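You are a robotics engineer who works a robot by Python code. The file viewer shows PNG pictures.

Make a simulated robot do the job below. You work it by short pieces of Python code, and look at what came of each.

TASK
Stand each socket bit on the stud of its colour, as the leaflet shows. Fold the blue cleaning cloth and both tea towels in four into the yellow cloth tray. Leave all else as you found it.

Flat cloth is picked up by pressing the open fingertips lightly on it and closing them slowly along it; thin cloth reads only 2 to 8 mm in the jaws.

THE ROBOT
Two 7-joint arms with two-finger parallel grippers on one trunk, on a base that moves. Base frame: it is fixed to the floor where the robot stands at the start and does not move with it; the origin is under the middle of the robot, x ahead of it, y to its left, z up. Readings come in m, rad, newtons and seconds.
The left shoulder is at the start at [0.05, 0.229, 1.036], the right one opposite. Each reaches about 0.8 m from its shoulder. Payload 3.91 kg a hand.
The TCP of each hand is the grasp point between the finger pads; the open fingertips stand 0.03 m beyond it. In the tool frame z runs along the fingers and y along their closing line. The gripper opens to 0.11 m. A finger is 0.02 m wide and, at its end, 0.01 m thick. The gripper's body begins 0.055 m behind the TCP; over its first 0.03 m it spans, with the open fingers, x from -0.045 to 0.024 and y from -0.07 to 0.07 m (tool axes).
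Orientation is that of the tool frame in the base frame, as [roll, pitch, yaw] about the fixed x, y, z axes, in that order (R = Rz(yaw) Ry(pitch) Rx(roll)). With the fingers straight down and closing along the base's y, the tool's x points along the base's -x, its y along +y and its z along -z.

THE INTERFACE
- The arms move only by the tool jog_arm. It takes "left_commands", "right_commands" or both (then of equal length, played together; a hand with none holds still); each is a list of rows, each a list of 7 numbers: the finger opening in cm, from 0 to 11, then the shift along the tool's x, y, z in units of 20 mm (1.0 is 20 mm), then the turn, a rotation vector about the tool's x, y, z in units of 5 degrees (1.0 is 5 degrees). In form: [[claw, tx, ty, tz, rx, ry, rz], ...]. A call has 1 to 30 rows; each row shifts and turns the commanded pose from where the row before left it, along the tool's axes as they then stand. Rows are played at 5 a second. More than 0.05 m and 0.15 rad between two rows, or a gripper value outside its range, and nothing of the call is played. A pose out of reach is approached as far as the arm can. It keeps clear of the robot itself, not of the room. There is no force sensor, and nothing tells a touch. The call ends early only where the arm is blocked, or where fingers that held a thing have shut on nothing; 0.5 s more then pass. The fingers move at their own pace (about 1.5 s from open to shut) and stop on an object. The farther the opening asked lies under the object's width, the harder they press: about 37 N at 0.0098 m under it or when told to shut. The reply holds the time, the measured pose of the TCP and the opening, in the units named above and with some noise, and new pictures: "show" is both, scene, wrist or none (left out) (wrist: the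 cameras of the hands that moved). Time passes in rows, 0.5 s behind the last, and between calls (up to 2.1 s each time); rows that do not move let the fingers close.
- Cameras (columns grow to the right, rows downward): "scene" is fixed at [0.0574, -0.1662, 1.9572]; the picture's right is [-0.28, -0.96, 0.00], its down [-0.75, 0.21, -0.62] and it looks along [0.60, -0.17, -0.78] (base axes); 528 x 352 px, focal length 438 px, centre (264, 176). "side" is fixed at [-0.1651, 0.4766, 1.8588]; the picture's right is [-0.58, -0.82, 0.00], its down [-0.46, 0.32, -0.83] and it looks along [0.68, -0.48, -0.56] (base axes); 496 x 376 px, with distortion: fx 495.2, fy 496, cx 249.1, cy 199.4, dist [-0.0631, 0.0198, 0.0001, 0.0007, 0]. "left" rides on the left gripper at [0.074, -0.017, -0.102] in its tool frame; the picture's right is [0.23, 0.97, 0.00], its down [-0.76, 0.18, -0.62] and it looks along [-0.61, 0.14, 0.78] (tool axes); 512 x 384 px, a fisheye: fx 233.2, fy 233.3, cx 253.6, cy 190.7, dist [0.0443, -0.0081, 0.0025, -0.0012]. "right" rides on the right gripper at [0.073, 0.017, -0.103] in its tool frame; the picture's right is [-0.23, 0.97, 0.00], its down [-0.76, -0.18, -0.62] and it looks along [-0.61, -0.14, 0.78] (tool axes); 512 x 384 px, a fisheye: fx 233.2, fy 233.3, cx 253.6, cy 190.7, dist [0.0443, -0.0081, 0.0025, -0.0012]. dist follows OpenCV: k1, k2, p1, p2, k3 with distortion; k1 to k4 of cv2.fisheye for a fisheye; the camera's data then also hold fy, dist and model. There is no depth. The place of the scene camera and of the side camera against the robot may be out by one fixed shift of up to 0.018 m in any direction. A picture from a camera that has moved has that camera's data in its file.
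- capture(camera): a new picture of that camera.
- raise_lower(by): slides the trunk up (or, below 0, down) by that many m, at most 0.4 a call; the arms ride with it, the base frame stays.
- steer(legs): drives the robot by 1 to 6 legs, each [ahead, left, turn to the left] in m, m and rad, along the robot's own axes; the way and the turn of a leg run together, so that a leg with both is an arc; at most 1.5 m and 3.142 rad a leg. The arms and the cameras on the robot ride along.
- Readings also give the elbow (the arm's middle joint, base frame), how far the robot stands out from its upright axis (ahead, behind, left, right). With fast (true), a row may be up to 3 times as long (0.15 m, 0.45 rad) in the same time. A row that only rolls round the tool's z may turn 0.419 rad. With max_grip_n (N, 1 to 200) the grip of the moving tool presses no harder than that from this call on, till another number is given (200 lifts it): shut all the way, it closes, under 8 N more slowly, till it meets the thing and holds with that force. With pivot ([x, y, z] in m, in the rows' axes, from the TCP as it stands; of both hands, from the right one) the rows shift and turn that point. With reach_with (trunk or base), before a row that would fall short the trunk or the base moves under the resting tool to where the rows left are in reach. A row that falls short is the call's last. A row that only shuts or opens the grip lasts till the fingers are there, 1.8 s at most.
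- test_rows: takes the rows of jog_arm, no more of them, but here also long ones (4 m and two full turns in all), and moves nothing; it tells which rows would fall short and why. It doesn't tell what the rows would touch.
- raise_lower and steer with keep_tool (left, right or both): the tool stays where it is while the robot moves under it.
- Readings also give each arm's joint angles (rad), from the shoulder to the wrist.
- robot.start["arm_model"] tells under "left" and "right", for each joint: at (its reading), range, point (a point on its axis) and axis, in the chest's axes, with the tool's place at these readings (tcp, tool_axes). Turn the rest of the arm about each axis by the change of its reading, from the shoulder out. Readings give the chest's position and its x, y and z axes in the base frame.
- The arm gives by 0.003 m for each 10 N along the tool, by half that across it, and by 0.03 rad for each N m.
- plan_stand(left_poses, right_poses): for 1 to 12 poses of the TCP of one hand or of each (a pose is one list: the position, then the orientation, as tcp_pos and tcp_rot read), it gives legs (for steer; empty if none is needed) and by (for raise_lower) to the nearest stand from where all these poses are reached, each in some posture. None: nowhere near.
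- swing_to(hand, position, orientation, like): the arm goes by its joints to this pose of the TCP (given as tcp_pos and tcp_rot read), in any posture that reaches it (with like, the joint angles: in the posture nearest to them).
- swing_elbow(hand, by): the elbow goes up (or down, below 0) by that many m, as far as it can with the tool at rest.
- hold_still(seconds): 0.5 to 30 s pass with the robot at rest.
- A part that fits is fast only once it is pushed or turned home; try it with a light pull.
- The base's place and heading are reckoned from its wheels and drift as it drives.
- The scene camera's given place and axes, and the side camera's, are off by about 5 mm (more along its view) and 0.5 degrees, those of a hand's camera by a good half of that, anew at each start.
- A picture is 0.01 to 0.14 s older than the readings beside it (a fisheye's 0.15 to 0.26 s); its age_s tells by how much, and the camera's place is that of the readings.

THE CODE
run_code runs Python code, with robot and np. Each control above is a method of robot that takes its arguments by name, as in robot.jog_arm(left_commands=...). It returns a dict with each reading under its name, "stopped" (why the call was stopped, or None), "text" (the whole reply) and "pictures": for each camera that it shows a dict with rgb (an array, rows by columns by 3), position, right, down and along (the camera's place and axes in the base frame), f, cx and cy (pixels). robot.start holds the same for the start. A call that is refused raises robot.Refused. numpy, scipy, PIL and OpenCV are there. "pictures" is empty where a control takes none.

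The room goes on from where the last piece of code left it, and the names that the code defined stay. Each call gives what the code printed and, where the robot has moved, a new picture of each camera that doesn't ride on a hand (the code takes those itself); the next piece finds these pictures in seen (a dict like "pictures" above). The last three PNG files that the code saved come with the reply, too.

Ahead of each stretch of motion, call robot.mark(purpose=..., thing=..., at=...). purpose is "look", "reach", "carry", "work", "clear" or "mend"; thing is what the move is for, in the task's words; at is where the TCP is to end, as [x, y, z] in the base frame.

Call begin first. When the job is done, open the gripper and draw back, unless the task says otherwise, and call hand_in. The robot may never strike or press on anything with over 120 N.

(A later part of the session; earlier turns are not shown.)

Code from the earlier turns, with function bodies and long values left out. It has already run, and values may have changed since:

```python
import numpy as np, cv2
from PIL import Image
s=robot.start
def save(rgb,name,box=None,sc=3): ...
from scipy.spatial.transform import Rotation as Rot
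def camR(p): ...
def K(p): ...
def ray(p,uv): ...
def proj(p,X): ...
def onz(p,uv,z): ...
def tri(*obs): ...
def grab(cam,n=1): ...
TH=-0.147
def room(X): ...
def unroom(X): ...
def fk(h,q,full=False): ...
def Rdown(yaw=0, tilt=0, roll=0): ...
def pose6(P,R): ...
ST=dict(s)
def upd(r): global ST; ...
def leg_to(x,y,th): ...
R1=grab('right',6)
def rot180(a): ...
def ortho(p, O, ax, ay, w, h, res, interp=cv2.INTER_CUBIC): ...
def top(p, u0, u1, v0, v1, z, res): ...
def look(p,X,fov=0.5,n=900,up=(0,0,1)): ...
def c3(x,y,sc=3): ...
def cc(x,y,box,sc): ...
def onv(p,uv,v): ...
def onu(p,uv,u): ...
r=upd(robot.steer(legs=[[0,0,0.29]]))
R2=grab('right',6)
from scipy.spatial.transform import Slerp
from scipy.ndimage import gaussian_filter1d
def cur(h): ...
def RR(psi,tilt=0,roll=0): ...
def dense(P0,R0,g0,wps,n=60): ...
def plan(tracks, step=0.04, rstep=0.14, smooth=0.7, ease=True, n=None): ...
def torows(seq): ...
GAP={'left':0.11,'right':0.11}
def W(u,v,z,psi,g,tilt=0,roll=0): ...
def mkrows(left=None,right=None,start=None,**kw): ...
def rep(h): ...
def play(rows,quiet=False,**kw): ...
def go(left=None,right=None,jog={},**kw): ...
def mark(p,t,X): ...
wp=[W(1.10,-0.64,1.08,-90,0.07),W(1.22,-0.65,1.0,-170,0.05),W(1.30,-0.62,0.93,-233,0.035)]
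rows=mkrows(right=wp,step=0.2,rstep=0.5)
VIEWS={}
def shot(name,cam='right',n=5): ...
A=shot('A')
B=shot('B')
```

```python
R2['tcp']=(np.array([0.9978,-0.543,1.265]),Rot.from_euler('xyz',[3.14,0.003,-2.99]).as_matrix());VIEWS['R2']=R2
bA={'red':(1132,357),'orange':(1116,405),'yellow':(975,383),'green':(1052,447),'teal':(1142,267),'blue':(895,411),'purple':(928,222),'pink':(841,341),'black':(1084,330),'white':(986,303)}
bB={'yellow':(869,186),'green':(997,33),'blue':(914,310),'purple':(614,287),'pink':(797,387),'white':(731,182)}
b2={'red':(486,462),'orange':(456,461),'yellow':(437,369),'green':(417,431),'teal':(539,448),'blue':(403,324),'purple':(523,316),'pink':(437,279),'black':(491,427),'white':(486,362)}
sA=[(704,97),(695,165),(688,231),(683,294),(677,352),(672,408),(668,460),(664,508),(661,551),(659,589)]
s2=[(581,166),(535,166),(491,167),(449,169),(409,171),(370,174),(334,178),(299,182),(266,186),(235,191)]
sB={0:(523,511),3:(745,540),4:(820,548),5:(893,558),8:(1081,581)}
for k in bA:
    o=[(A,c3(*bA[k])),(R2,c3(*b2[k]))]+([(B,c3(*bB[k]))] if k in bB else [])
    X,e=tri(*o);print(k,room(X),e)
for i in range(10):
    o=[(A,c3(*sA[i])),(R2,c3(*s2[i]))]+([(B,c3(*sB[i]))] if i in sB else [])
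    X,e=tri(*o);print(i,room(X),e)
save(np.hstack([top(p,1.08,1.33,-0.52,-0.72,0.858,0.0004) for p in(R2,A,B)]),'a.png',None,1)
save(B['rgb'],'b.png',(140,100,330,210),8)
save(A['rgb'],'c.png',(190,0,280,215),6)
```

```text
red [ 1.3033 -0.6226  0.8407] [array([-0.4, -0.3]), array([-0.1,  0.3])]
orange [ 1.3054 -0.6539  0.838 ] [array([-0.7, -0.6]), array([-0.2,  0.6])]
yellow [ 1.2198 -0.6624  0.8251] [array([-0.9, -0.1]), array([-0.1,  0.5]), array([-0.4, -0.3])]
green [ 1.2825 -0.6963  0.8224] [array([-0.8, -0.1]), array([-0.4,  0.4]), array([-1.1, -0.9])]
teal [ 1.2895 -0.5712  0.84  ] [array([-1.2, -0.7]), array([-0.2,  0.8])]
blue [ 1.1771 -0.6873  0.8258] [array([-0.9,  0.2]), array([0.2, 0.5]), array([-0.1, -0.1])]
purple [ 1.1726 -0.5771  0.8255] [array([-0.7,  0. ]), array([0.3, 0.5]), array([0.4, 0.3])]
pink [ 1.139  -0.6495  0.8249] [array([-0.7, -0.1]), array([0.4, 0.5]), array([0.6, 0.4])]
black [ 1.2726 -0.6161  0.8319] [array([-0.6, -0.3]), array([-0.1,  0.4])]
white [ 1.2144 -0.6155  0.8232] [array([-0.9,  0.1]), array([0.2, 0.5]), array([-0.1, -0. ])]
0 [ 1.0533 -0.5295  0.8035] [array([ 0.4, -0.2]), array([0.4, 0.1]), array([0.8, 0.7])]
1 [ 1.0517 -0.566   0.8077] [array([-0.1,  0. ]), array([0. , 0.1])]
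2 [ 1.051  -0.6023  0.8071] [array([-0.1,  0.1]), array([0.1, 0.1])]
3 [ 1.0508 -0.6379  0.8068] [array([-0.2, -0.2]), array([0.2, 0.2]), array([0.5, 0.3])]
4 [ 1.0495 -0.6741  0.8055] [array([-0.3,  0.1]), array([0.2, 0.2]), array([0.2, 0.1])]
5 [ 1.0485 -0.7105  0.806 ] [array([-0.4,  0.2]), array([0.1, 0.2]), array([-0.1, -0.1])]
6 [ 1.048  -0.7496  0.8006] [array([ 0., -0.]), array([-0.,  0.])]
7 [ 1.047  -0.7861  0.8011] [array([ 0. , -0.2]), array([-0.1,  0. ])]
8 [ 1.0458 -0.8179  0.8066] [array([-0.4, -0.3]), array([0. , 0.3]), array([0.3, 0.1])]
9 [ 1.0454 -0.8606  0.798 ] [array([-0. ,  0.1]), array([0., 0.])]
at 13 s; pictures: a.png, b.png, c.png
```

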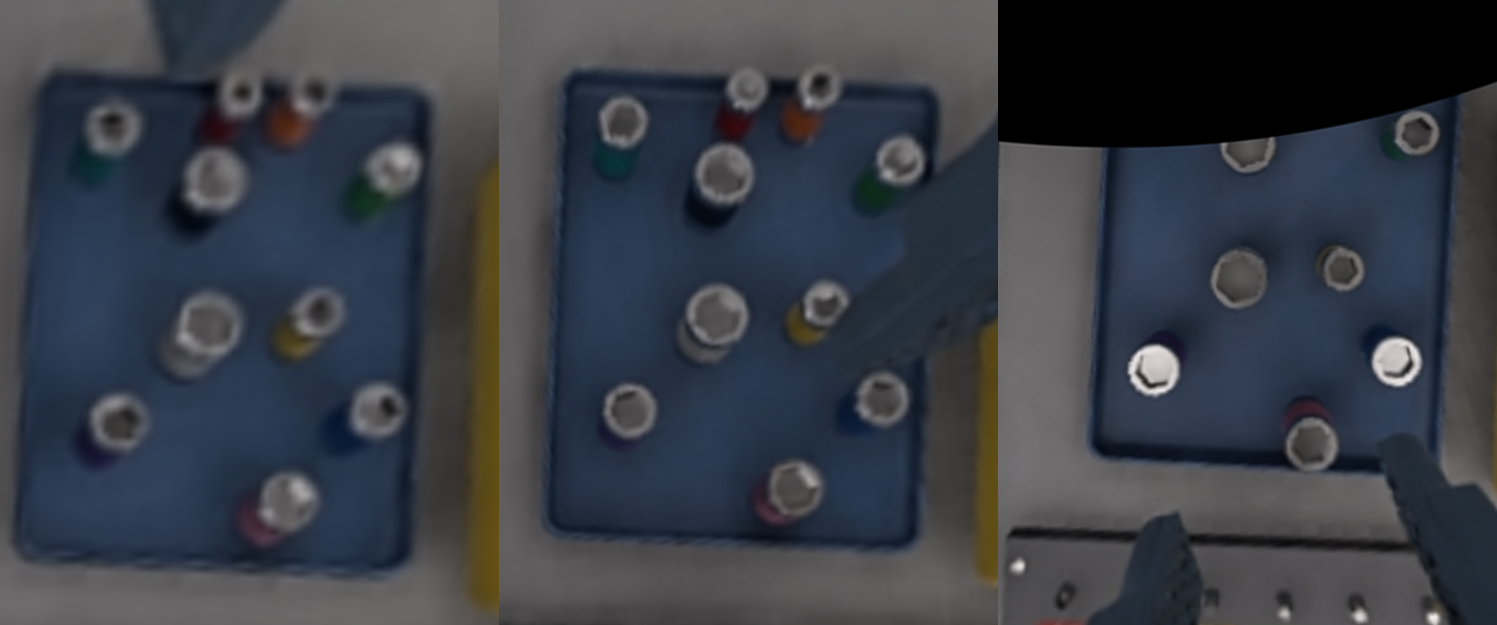

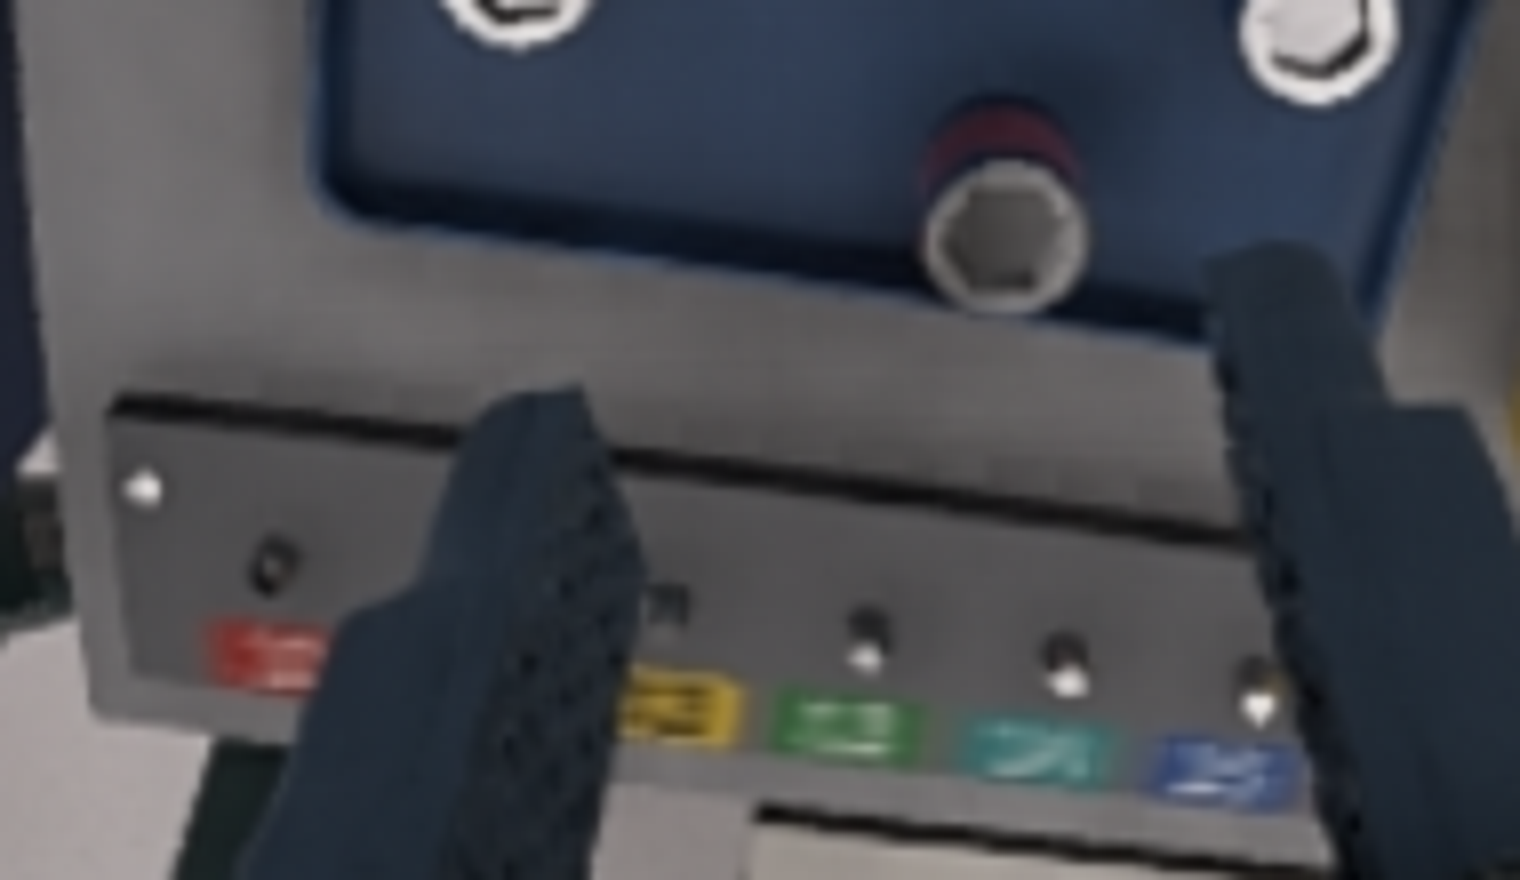

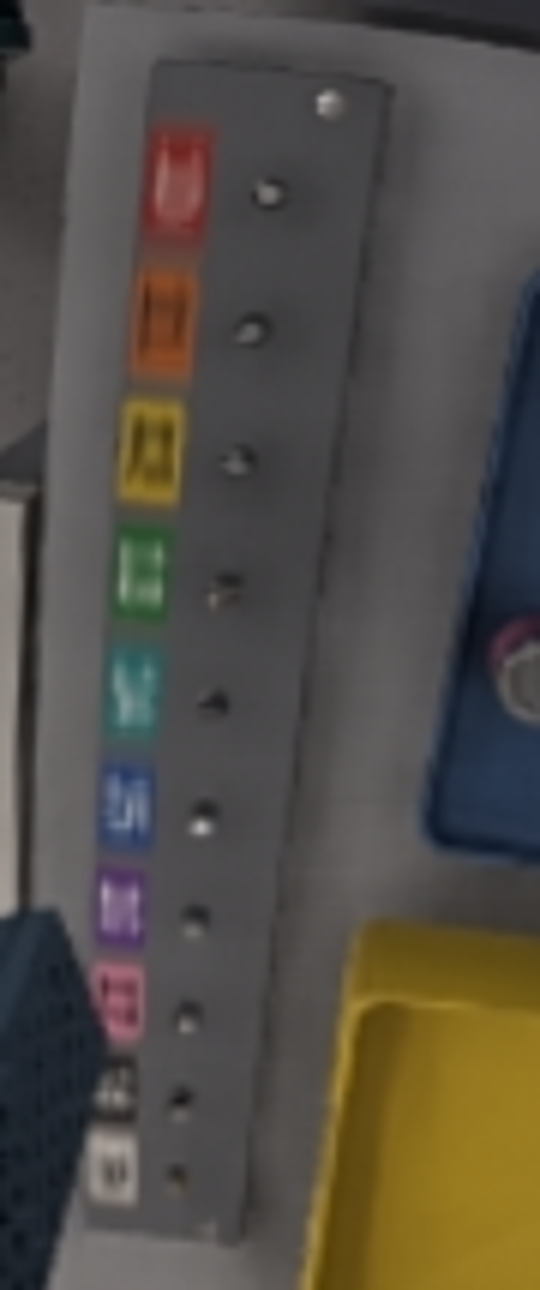

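```python
print('table back',room(onz(A,[c3(1315,185),c3(1142,585)],0.795)))
for k in bA: print(k,room(onz(A,c3(*bA[k]),0.825)))
print('bar',room(tri((A,c3(1352,122)),(R2,c3(661,553)))[0]),room(tri((B,c3(331,675)),(R2,c3(674,108)))[0]))
wall=room(onz(A,c3(1315,185),0.795))[0]
assert wall>1.43
go(right=[W(1.29,-0.63,0.93,-220,0.034),W(1.312,-0.626,0.885,-233,0.03)])
C=shot('C');save(C['rgb'],'a.png',None,3)
```

```text
table back [[ 1.4274 -0.4885  0.795 ]
 [ 1.425  -0.8147  0.795 ]]
red [ 1.3143 -0.6273  0.825 ]
orange [ 1.3155 -0.6595  0.825 ]
yellow [ 1.2214 -0.6623  0.825 ]
green [ 1.2829 -0.695   0.825 ]
teal [ 1.301  -0.5737  0.825 ]
blue [ 1.1787 -0.6871  0.825 ]
purple [ 1.1737 -0.5769  0.825 ]
pink [ 1.1401 -0.6494  0.825 ]
black [ 1.2775 -0.618   0.825 ]
white [ 1.2152 -0.6145  0.825 ]
bar [ 1.3609 -0.4579  0.885 ] [ 1.0066 -0.4493  0.8821]
Traceback (most recent call last):
  File "code15", line 6, in <module>
    assert wall>1.43
           ^^^^^^^^^
AssertionError
at 13 s; pictures: none, as the robot has not moved
```

```python
go(right=[W(1.29,-0.63,0.93,-220,0.034),W(1.312,-0.626,0.885,-233,0.03)])
C=shot('C');save(C['rgb'],'a.png',None,3)
```

```text
right [ 1.312  -0.6254  0.8854] psi 127.2 tilt -0.11 roll 0.21 gap 0.031 q [1.733, 0.88, -2.129, 1.0, -1.239, 1.274, 1.262] elb [ 1.03 -0.7   1.16] chest z 1.1345
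at 16 s; pictures: scene, side, a.png
```

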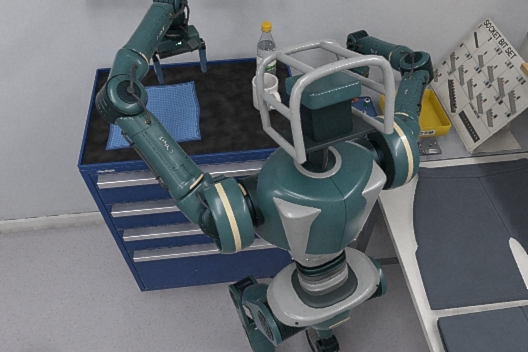

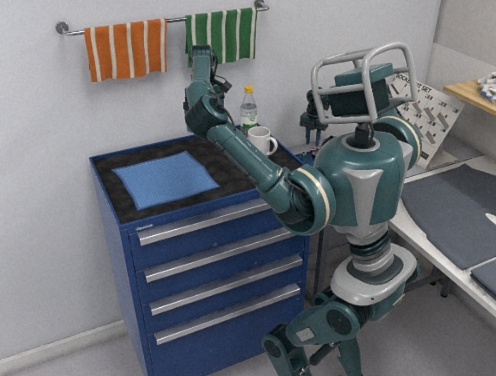

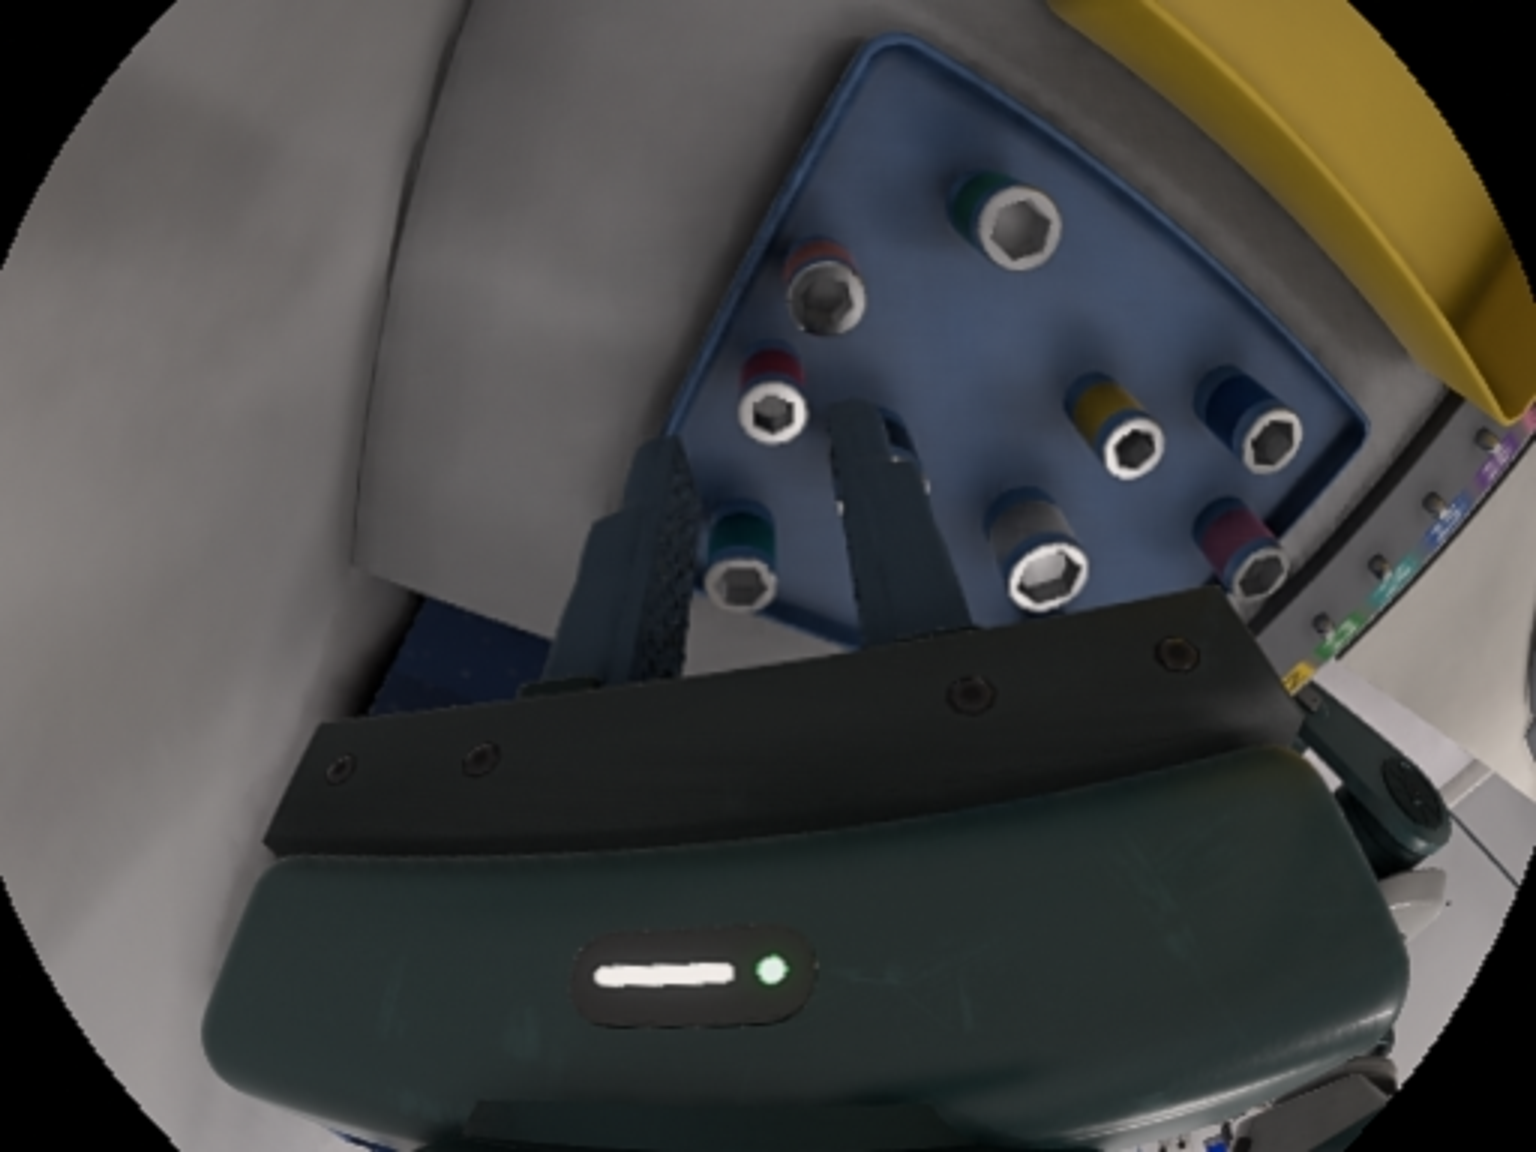

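```python
from scipy.ndimage import map_coordinates
from scipy.optimize import least_squares
ps=[robot.capture(camera='right')['pictures']['right'] for _ in range(4)]
for q in ps: print(q['position'],q['along'])
def samp(p,X,gray=True):
    uv=proj(p,X.reshape(-1,3));im=p['rgb'].mean(2) if gray else p['rgb']
    return map_coordinates(im,[uv[:,1],uv[:,0]],order=3,mode='nearest').reshape(X.shape[:-1])
def ring(p,X0,r0,win=0.0022,it=3,arc=None):
    X=np.array(X0,float);r=r0
    for _ in range(it):
        a=np.linspace(0,2*np.pi,72,endpoint=False) if arc is None else np.linspace(*arc,48)
        rs=r+np.linspace(-win,win,45);d=np.c_[np.cos(a),np.sin(a),0*a]
        I=samp(p,X+rs[None,:,None]*d[:,None,:]);G=-np.gradient(gaussian_filter1d(I,1.5,axis=1),axis=1)
        j=G.argmax(1);w=G.max(1).clip(0);w=np.minimum(w/np.median(w),1);E=X[:2]+rs[j][:,None]*d[:,:2]
        f=least_squares(lambda v:w*(np.linalg.norm(E-v[:2],axis=1)-v[2])*1000,[X[0],X[1],r],loss='cauchy',f_scale=0.25,x_scale=1e-3)
        X[:2]=f.x[:2];r=f.x[2];win=max(win*0.7,0.0012)
    return X,r,float(np.median(abs(f.fun)))
bC={'red':(773,411),'orange':(827,297),'yellow':(1133,447),'green':(1020,227),'teal':(741,586),'blue':(1271,440),'pink':(1261,571),'white':(1049,576)}
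names=['red','orange','yellow','green','teal','blue','purple','pink','black','white']
rad=dict(zip(names,[.008,.0085,.009,.0095,.010,.0105,.011,.0115,.012,.0125]))
OBS=[]
for vn,bb in(('A',bA),('B',bB),('C',bC)):
    p=VIEWS[vn]
    for k,uv in bb.items():
        X,r,e=ring(p,onz(p,c3(*uv),0.825),rad[k]);print(vn,k,room(X),round(r*2000,2),round(e,2));OBS.append((vn,k,proj(p,X)))
def overlay(p,polys,box,sc,name=None):
    im=Image.fromarray(np.clip(p['rgb'],0,255).astype(np.uint8)).crop(box);im=np.array(im.resize((im.width*sc,im.height*sc),Image.BICUBIC))
    for X,col in polys:
        uv=(proj(p,X).reshape(-1,2)-box[:2]+0.5)*sc-0.5
        if len(uv)==1: cv2.drawMarker(im,tuple(int(round(x)) for x in uv[0]),col,cv2.MARKER_CROSS,9,1)
        else: cv2.polylines(im,[np.round(uv*8).astype(np.int32)],False,col,1,cv2.LINE_AA,3)
    if name: Image.fromarray(im).save(name)
    return im
def fingers(p):
    P,R=p['tcp'];g=p['gap']/2;o=[]
    for sg in(1,-1):
        o.append((P+np.array([[.01,sg*g,-.02],[.01,sg*g,.03],[-.01,sg*g,.03],[-.01,sg*g,-.02]])@R.T,(255,255,0)))
        o.append((P+np.array([[.01,sg*g,.03],[.01,sg*(g+.01),.03],[.01,sg*(g+.01),0]])@R.T,(255,255,0)))
    return o
C2=dict(C);C2['rgb']=C['rgb']*2
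overlay(C2,fingers(C),(180,110,330,230),9,'a.png')
```

```text
[ 1.2277 -0.884   0.9879] [-0.1716  0.597  -0.7837]
[ 1.2277 -0.884   0.9879] [-0.1716  0.597  -0.7837]
[ 1.2277 -0.884   0.9879] [-0.1716  0.597  -0.7837]
[ 1.2277 -0.884   0.9879] [-0.1716  0.597  -0.7837]
A red [ 1.3155 -0.6284  0.825 ] 17.43 0.17
A orange [ 1.3163 -0.6601  0.825 ] 18.29 0.23
A yellow [ 1.2211 -0.6628  0.825 ] 18.93 0.25
A green [ 1.284  -0.6957  0.825 ] 20.54 0.15
A teal [ 1.3012 -0.5739  0.825 ] 21.19 0.16
A blue [ 1.1793 -0.6879  0.825 ] 22.79 0.16
A purple [ 1.1743 -0.5768  0.825 ] 23.03 0.14
A pink [ 1.1398 -0.6496  0.825 ] 23.56 0.18
A black [ 1.2782 -0.6184  0.825 ] 25.46 0.18
A white [ 1.2163 -0.6153  0.825 ] 26.31 0.16
B yellow [ 1.2187 -0.6635  0.825 ] 18.68 0.16
B green [ 1.2817 -0.697   0.825 ] 20.22 0.11
B blue [ 1.1765 -0.6877  0.825 ] 22.05 0.12
B purple [ 1.1727 -0.5763  0.825 ] 22.79 0.11
B pink [ 1.1381 -0.6488  0.825 ] 23.69 0.18
B white [ 1.2144 -0.6155  0.825 ] 25.92 0.16
C red [ 1.3093 -0.6257  0.825 ] 16.95 0.06
C orange [ 1.3104 -0.6581  0.825 ] 18.58 0.11
C yellow [ 1.212  -0.6612  0.825 ] 19.13 0.15
C green [ 1.2774 -0.6949  0.825 ] 20.09 0.15
C teal [ 1.2945 -0.5701  0.825 ] 21.52 0.19
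C blue [ 1.1688 -0.6869  0.825 ] 22.44 0.14
C pink [ 1.129  -0.6479  0.825 ] 24.94 0.28
C white [ 1.2072 -0.6121  0.825 ] 26.36 0.12
at 16 s; pictures: a.png
```

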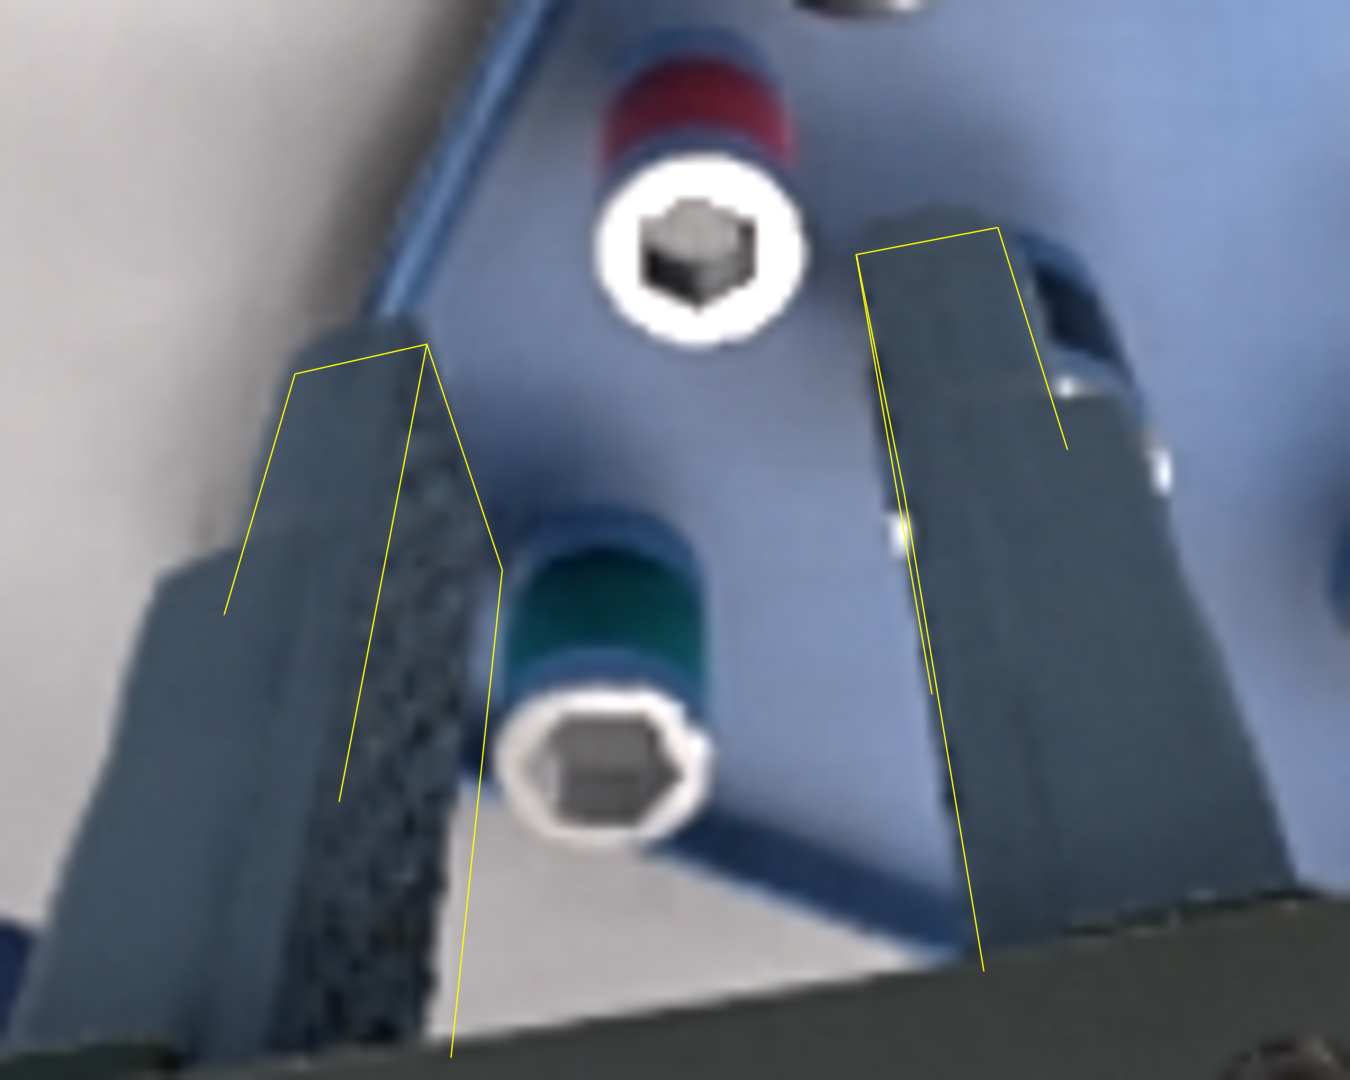

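```python
HE=np.zeros(6)
def corr(p,he=None,dv=np.zeros(6)):
    he=HE if he is None else he
    P,R=p['tcp'];q=dict(p)
    Rc=R@Rot.from_rotvec(he[3:]).as_matrix()@R.T@camR(p);pos=p['position']+R@he[:3]
    Rv=Rot.from_rotvec(dv[3:]).as_matrix();pos=P+Rv@(pos-P)+dv[:3];Rc=Rv@Rc
    q['position']=pos;q['right'],q['down'],q['along']=Rc.T;q['tcp']=(P+dv[:3],Rv@R);return q
def bundle(obs,vns,sv=(0.0012,0.004),verbose=True):
    n=len(vns)
    def un(x): return x[:6],x[6:6+6*n].reshape(n,6),x[6+6*n:6+6*n+20].reshape(10,2),x[-1]
    def res(x):
        he,dv,xy,z=un(x);Q={v:corr(VIEWS[v],he,dv[i]) for i,v in enumerate(vns)}
        r=[(proj(Q[v],np.r_[xy[names.index(k)],z])-uv)/0.2 for v,k,uv in obs if v in Q]
        return np.r_[np.concatenate(r),he[:3]/0.002,he[3:]/0.005,(dv[:,:3]/sv[0]).ravel(),(dv[:,3:]/sv[1]).ravel()]
    xy0=np.array([onz(A,c3(*bA[k]),0.825)[:2] for k in names])
    f=least_squares(res,np.r_[np.zeros(6+6*n),xy0.ravel(),0.825],x_scale=1e-3,loss='soft_l1')
    he,dv,xy,z=un(f.x)
    if verbose:
        print('he',he[:3]*1000,np.degrees(he[3:]),'z',z,'rms',np.sqrt(np.mean(f.fun**2)))
        for v,d in zip(vns,dv): print(v,room(d[:3])*1000,np.degrees(room(d[3:])))
    return he,dv,{k:np.r_[xy[i],z] for i,k in enumerate(names)}
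he,dv,BIT=bundle(OBS,['A','B','C'])
for k in names: print(k,room(BIT[k]))
Cc=corr(C,he);Cc['rgb']=C['rgb']*2
def cyl(X,r,zs):
    a=np.linspace(0,2*np.pi,50);return [(np.c_[X[0]+r*np.cos(a),X[1]+r*np.sin(a),0*a+z],(0,255,0)) for z in zs]
Cv=corr(C,he,dv[2]);Cv['rgb']=C['rgb']*2
zt=BIT['red'][2]
pol=fingers(Cv)
for i,k in enumerate(names): pol+=cyl(BIT[k],0.00825+0.0005*i,[zt,zt-0.03])
overlay(Cv,pol,(190,50,450,215),6,'a.png')
```

```text
he [-0.3182  0.0024 -0.0012] [ 0.1238 -0.1308 -0.0153] z 0.831885395463829 rms 0.5016461612897629
A [ 0.1281  0.0185 -0.382 ] [-0.0101 -0.0403 -0.0664]
B [-0.2006  0.0358  1.3366] [-0.0416  0.0397  0.5831]
C [ 0.071  -0.0545 -0.5892] [ 0.0802 -0.1268 -0.1788]
red [ 1.3109 -0.628   0.8319]
orange [ 1.3119 -0.6591  0.8319]
yellow [ 1.2183 -0.6618  0.8319]
green [ 1.2803 -0.6941  0.8319]
teal [ 1.2968 -0.5747  0.8319]
blue [ 1.1772 -0.6862  0.8319]
purple [ 1.1724 -0.5772  0.8319]
pink [ 1.1391 -0.6487  0.8319]
black [ 1.2744 -0.6181  0.8319]
white [ 1.2136 -0.615   0.8319]
at 16 s; pictures: a.png
```

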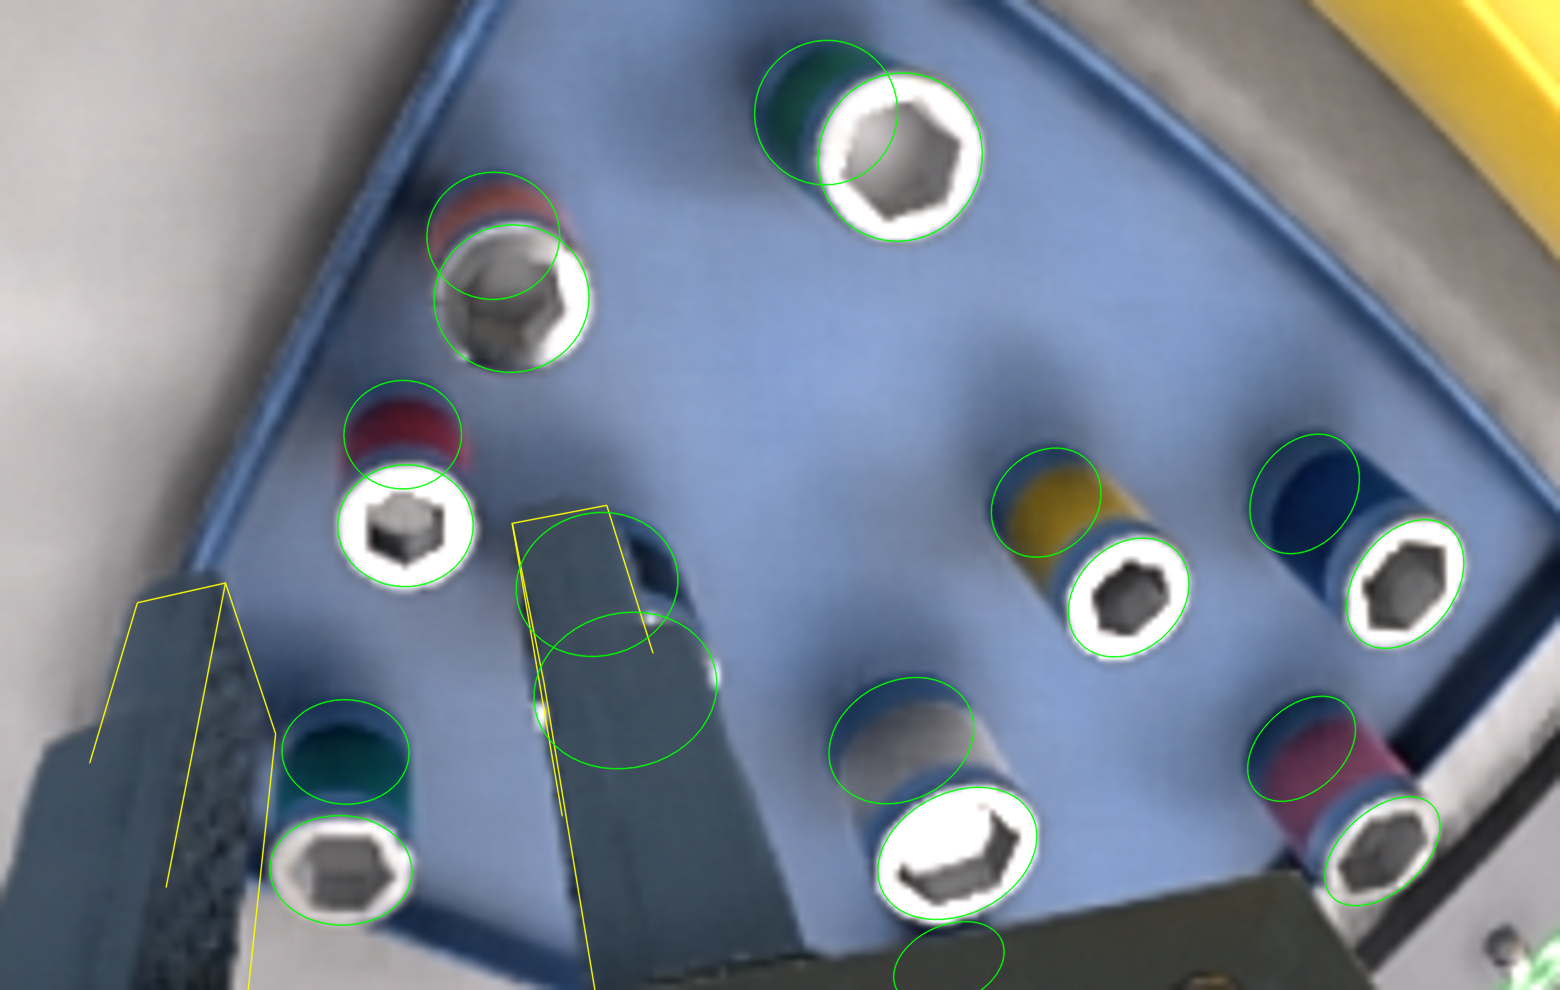

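```python
MOUNT={}
for h in('left','right'):
    p=s['pictures'][h];P=np.array(s[h+'_tcp_pos']);R=Rot.from_euler('xyz',s[h+'_tcp_rot']).as_matrix()
    MOUNT[h]=(R.T@(p['position']-P),R.T@camR(p));print(h,MOUNT[h])
for v in 'ABC':
    p=VIEWS[v];P,R=p['tcp'];print(R.T@(p['position']-P),(R.T@camR(p)).ravel())
def shot(name,cam='right',n=4):
    p=grab(cam,n);t,Rm=MOUNT[cam];U,_,Vt=np.linalg.svd(camR(p)@Rm.T);R=U@Vt
    p['tcp']=(p['position']-R@t,R);p['gap']=ST[cam+'_finger_gap'];VIEWS[name]=p
    ST[cam+'_tcp_pos']=list(p['tcp'][0]);ST[cam+'_tcp_rot']=list(Rot.from_matrix(R).as_euler('xyz'))
    return p
HE=he.copy()
C3=corr(shot('C3'));rep('right')
X,r_,e=ring(C3,BIT['red'],0.0083);print(room(X),r_*2000,e)
print('rim',room(tri((corr(A),c3(1093,474)),(C3,c3(893,33)))[0]),room(tri((corr(A),c3(783,418)),(C3,c3(1367,425)))[0]))
u,v,z=room(X)
mark('reach','red socket bit',[u,v,0.845])
go(right=[W(u,v,0.872,-233,0.027),W(u,v,0.845,-233,0.027)],step=0.015)
def grip(h,g,**kw):
    return play({h+'_commands':[[g*100,0,0,0,0,0,0]]},**kw)
grip('right',0)
G=shot('G');save(G['rgb']*1.5,'a.png',(160,80,360,230),7)
```

```text
left (array([ 0.0723, -0.0182, -0.1019]), array([[ 0.2289, -0.7603, -0.6078],
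       [ 0.9735,  0.1795,  0.1421],
       [ 0.0011, -0.6242,  0.7812]]))
right (array([ 0.0728,  0.0164, -0.1024]), array([[-0.2265, -0.7622, -0.6065],
       [ 0.974 , -0.177 , -0.1413],
       [ 0.0003, -0.6228,  0.7824]]))
[ 0.0727  0.0176 -0.1026] [-0.2274 -0.7615 -0.6071  0.9738 -0.1783 -0.1413 -0.0007 -0.6234  0.7819]
[ 0.0742  0.018  -0.1024] [-0.2267 -0.7617 -0.607   0.974  -0.1777 -0.1408 -0.0007 -0.6231  0.7822]
[ 0.0747  0.0169 -0.1023] [-0.2261 -0.7615 -0.6074  0.9741 -0.1773 -0.1401 -0.0011 -0.6234  0.782 ]
right [ 1.3126 -0.6271  0.8854] psi 127.3 tilt -0.06 roll 0.27 gap 0.031 q [1.733, 0.88, -2.129, 1.0, -1.239, 1.274, 1.262] elb [ 1.03 -0.7   1.16] chest z 1.1345
[ 1.3106 -0.6278  0.8319] 16.260161152049797 0.05902723209003731
rim [ 1.3242 -0.7181  0.8148] [ 1.116  -0.7118  0.8075]
right [ 1.3103 -0.6257  0.8445] psi 127.0 tilt 0.29 roll 0.03 gap 0.0269 q [1.644, 0.859, -2.145, 0.963, -1.211, 1.183, 1.243] elb [ 1.04 -0.7   1.14] chest z 1.1371
right [ 1.3103 -0.6257  0.8446] psi 127.0 tilt 0.29 roll 0.03 gap 0.0158 q [1.642, 0.859, -2.143, 0.962, -1.211, 1.183, 1.243] elb [ 1.04 -0.7   1.14] chest z 1.1371
at 18 s; pictures: scene, side, a.png
```

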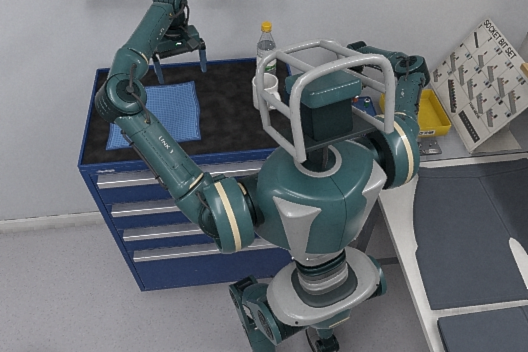

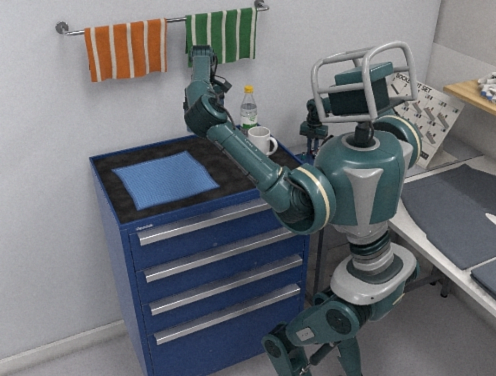

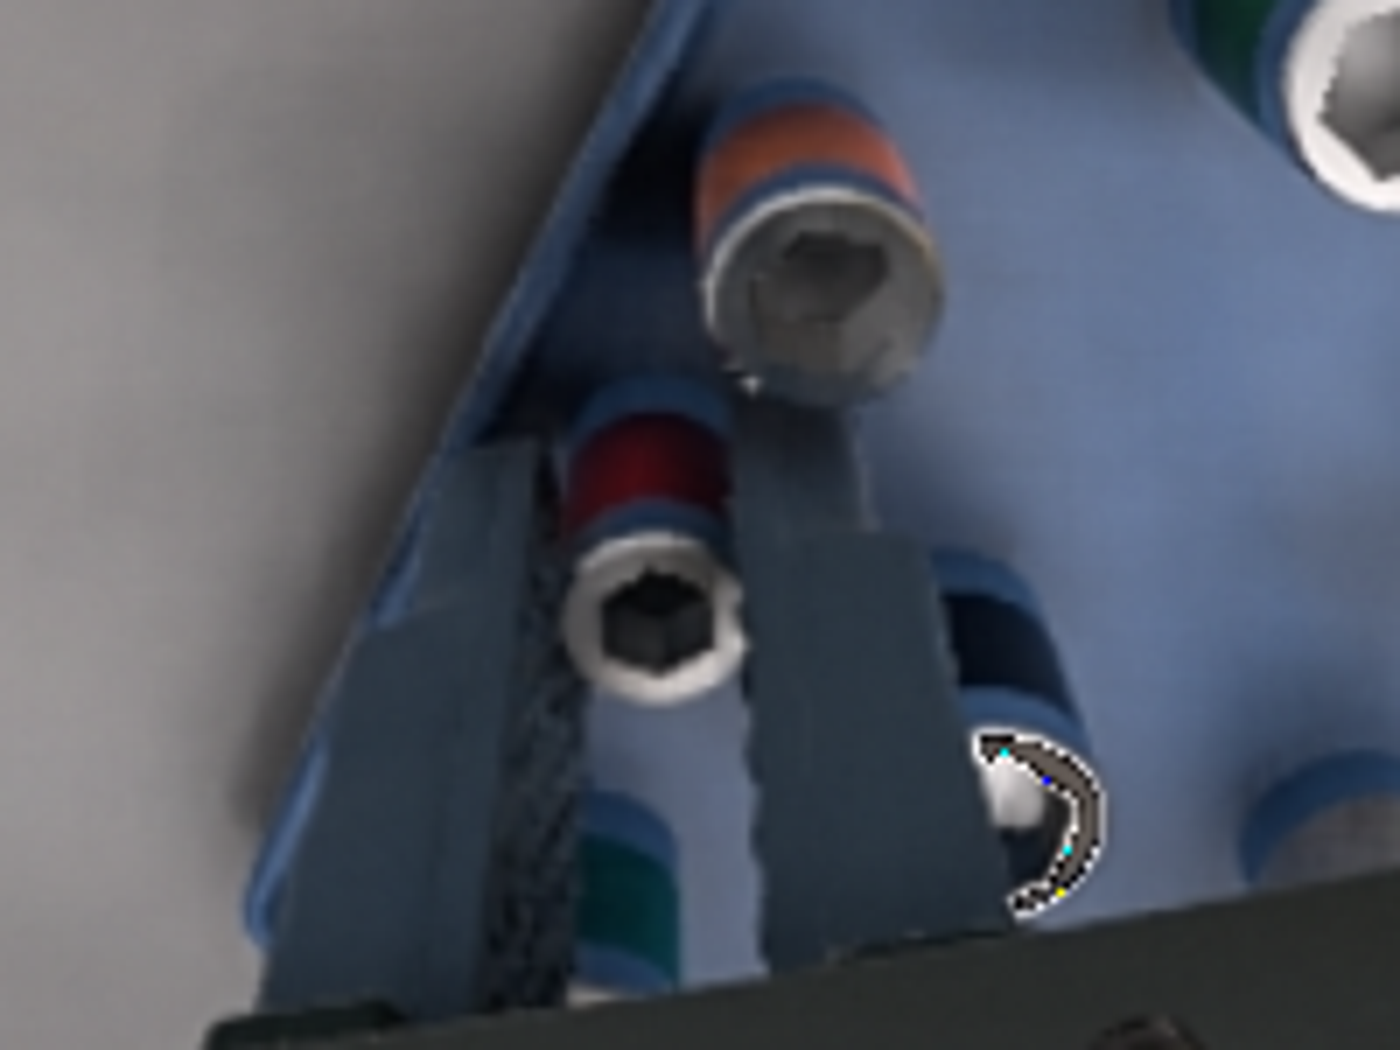

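```python
MOUNT['right']=(np.array([0.0737,0.0171,-0.1025]),np.array([[-0.2267,-0.7616,-0.6071],[0.974,-0.1777,-0.1408],[-0.0007,-0.6232,0.782]]))
for v in ('A','B','C','C3'):
    p=VIEWS[v];t,Rm=MOUNT['right'];U,_,Vt=np.linalg.svd(camR(p)@Rm.T);R=U@Vt;p['tcp']=(p['position']-R@t,R)
G=corr(shot('G'));rep('right')
def intool(p,X): return p['tcp'][1].T@(np.array(X)-p['tcp'][0])
X,r_,e=ring(G,onz(G,cc(655,618,(160,80),7),0.8319),0.0082);print(room(X),r_*2000,e,intool(G,X))
HOLD=intool(G,X)
G2=dict(G);G2['rgb']=G['rgb']*1.6
overlay(G2,fingers(G)+cyl(X,0.0082,[0.8319,0.8019]),(200,100,320,200),10,'a.png')
u,v,z=room(cur('right')[0])
mark('carry','red socket bit',[1.053,-0.531,0.872])
go(right=[W(u,v,0.895,-233,0),W(1.09,-0.55,0.90,-268,0),W(1.053,-0.531,0.872,-270,0)],step=0.035)
```

```text
right [ 1.3108 -0.6265  0.8445] psi 127.1 tilt 0.21 roll -0.07 gap 0.0158 q [1.642, 0.859, -2.143, 0.962, -1.211, 1.183, 1.243] elb [ 1.04 -0.7   1.14] chest z 1.1371
[ 1.3112 -0.6265  0.8319] 16.571740139600895 0.20893595840729984 [ 0.0003 -0.0002  0.0126]
right [ 1.0518 -0.5306  0.8709] psi 90.1 tilt -0.17 roll 0.09 gap 0.0158 q [1.85, 1.29, -2.166, 2.264, -1.723, 1.276, 2.843] elb [ 0.95 -0.8   1.15] chest z 1.1348
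at 21 s; pictures: scene, side, a.png
```

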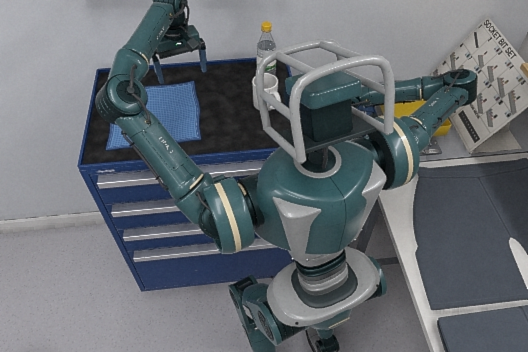

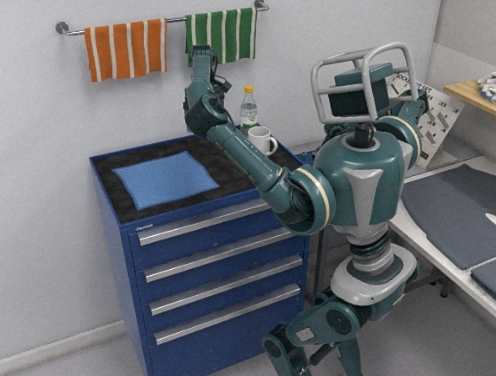

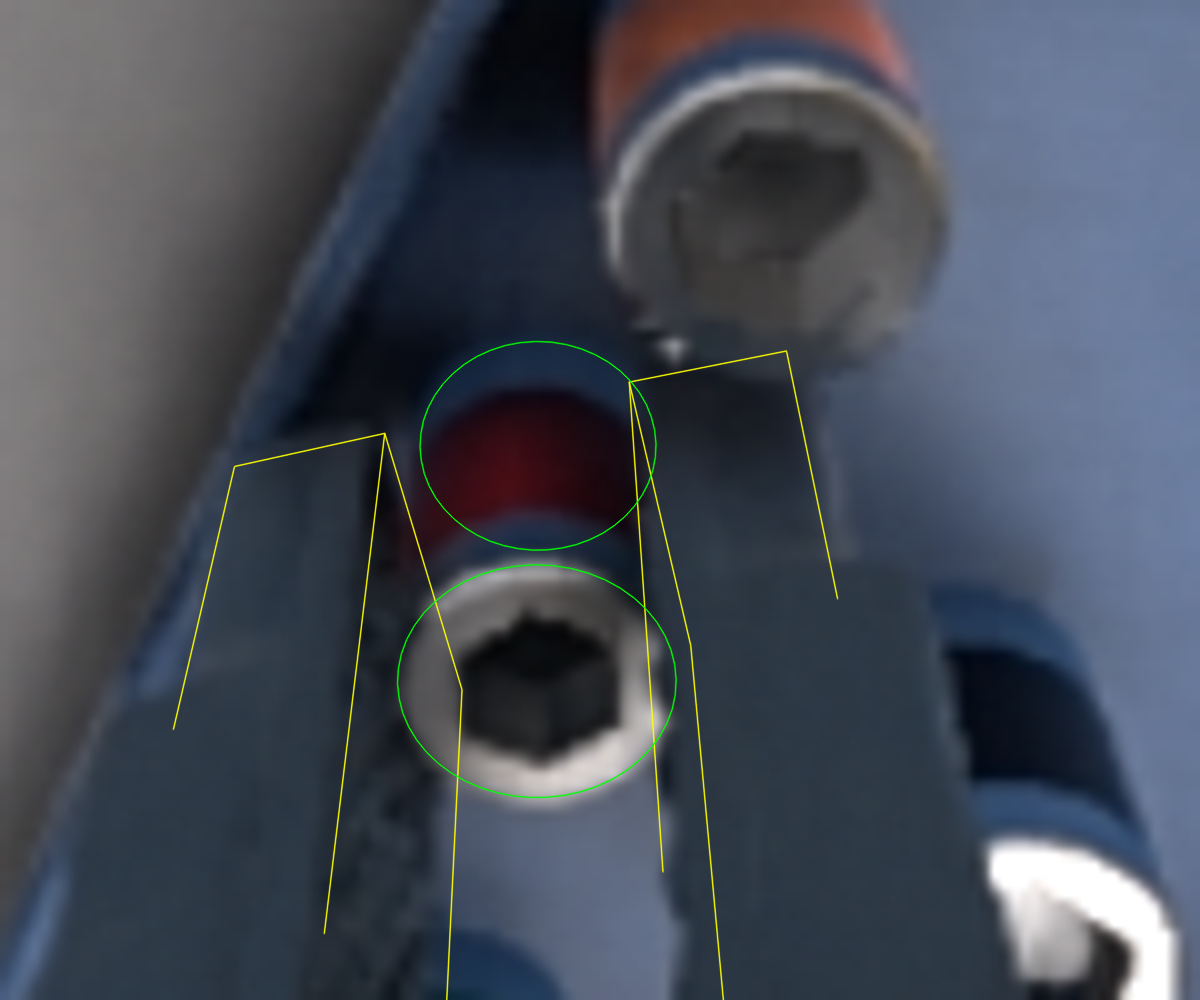

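```python
H=corr(shot('H1'));rep('right')
def save(rgb,name,box=None,sc=3):
    im=Image.fromarray(np.clip(np.asarray(rgb),0,255).astype(np.uint8))
    if box: im=im.crop(box)
    im.resize((int(im.width*sc),int(im.height*sc)),Image.BICUBIC).save(name)
save(H['rgb']*1.3,'a.png',None,3)
save(H['rgb']*1.6,'b.png',(180,0,330,200),7)
```

```text
right [ 1.0524 -0.5308  0.8711] psi 90.2 tilt -0.26 roll 0.07 gap 0.0158 q [1.85, 1.29, -2.166, 2.264, -1.723, 1.276, 2.843] elb [ 0.95 -0.8   1.15] chest z 1.1348
at 21 s; pictures: a.png, b.png
```

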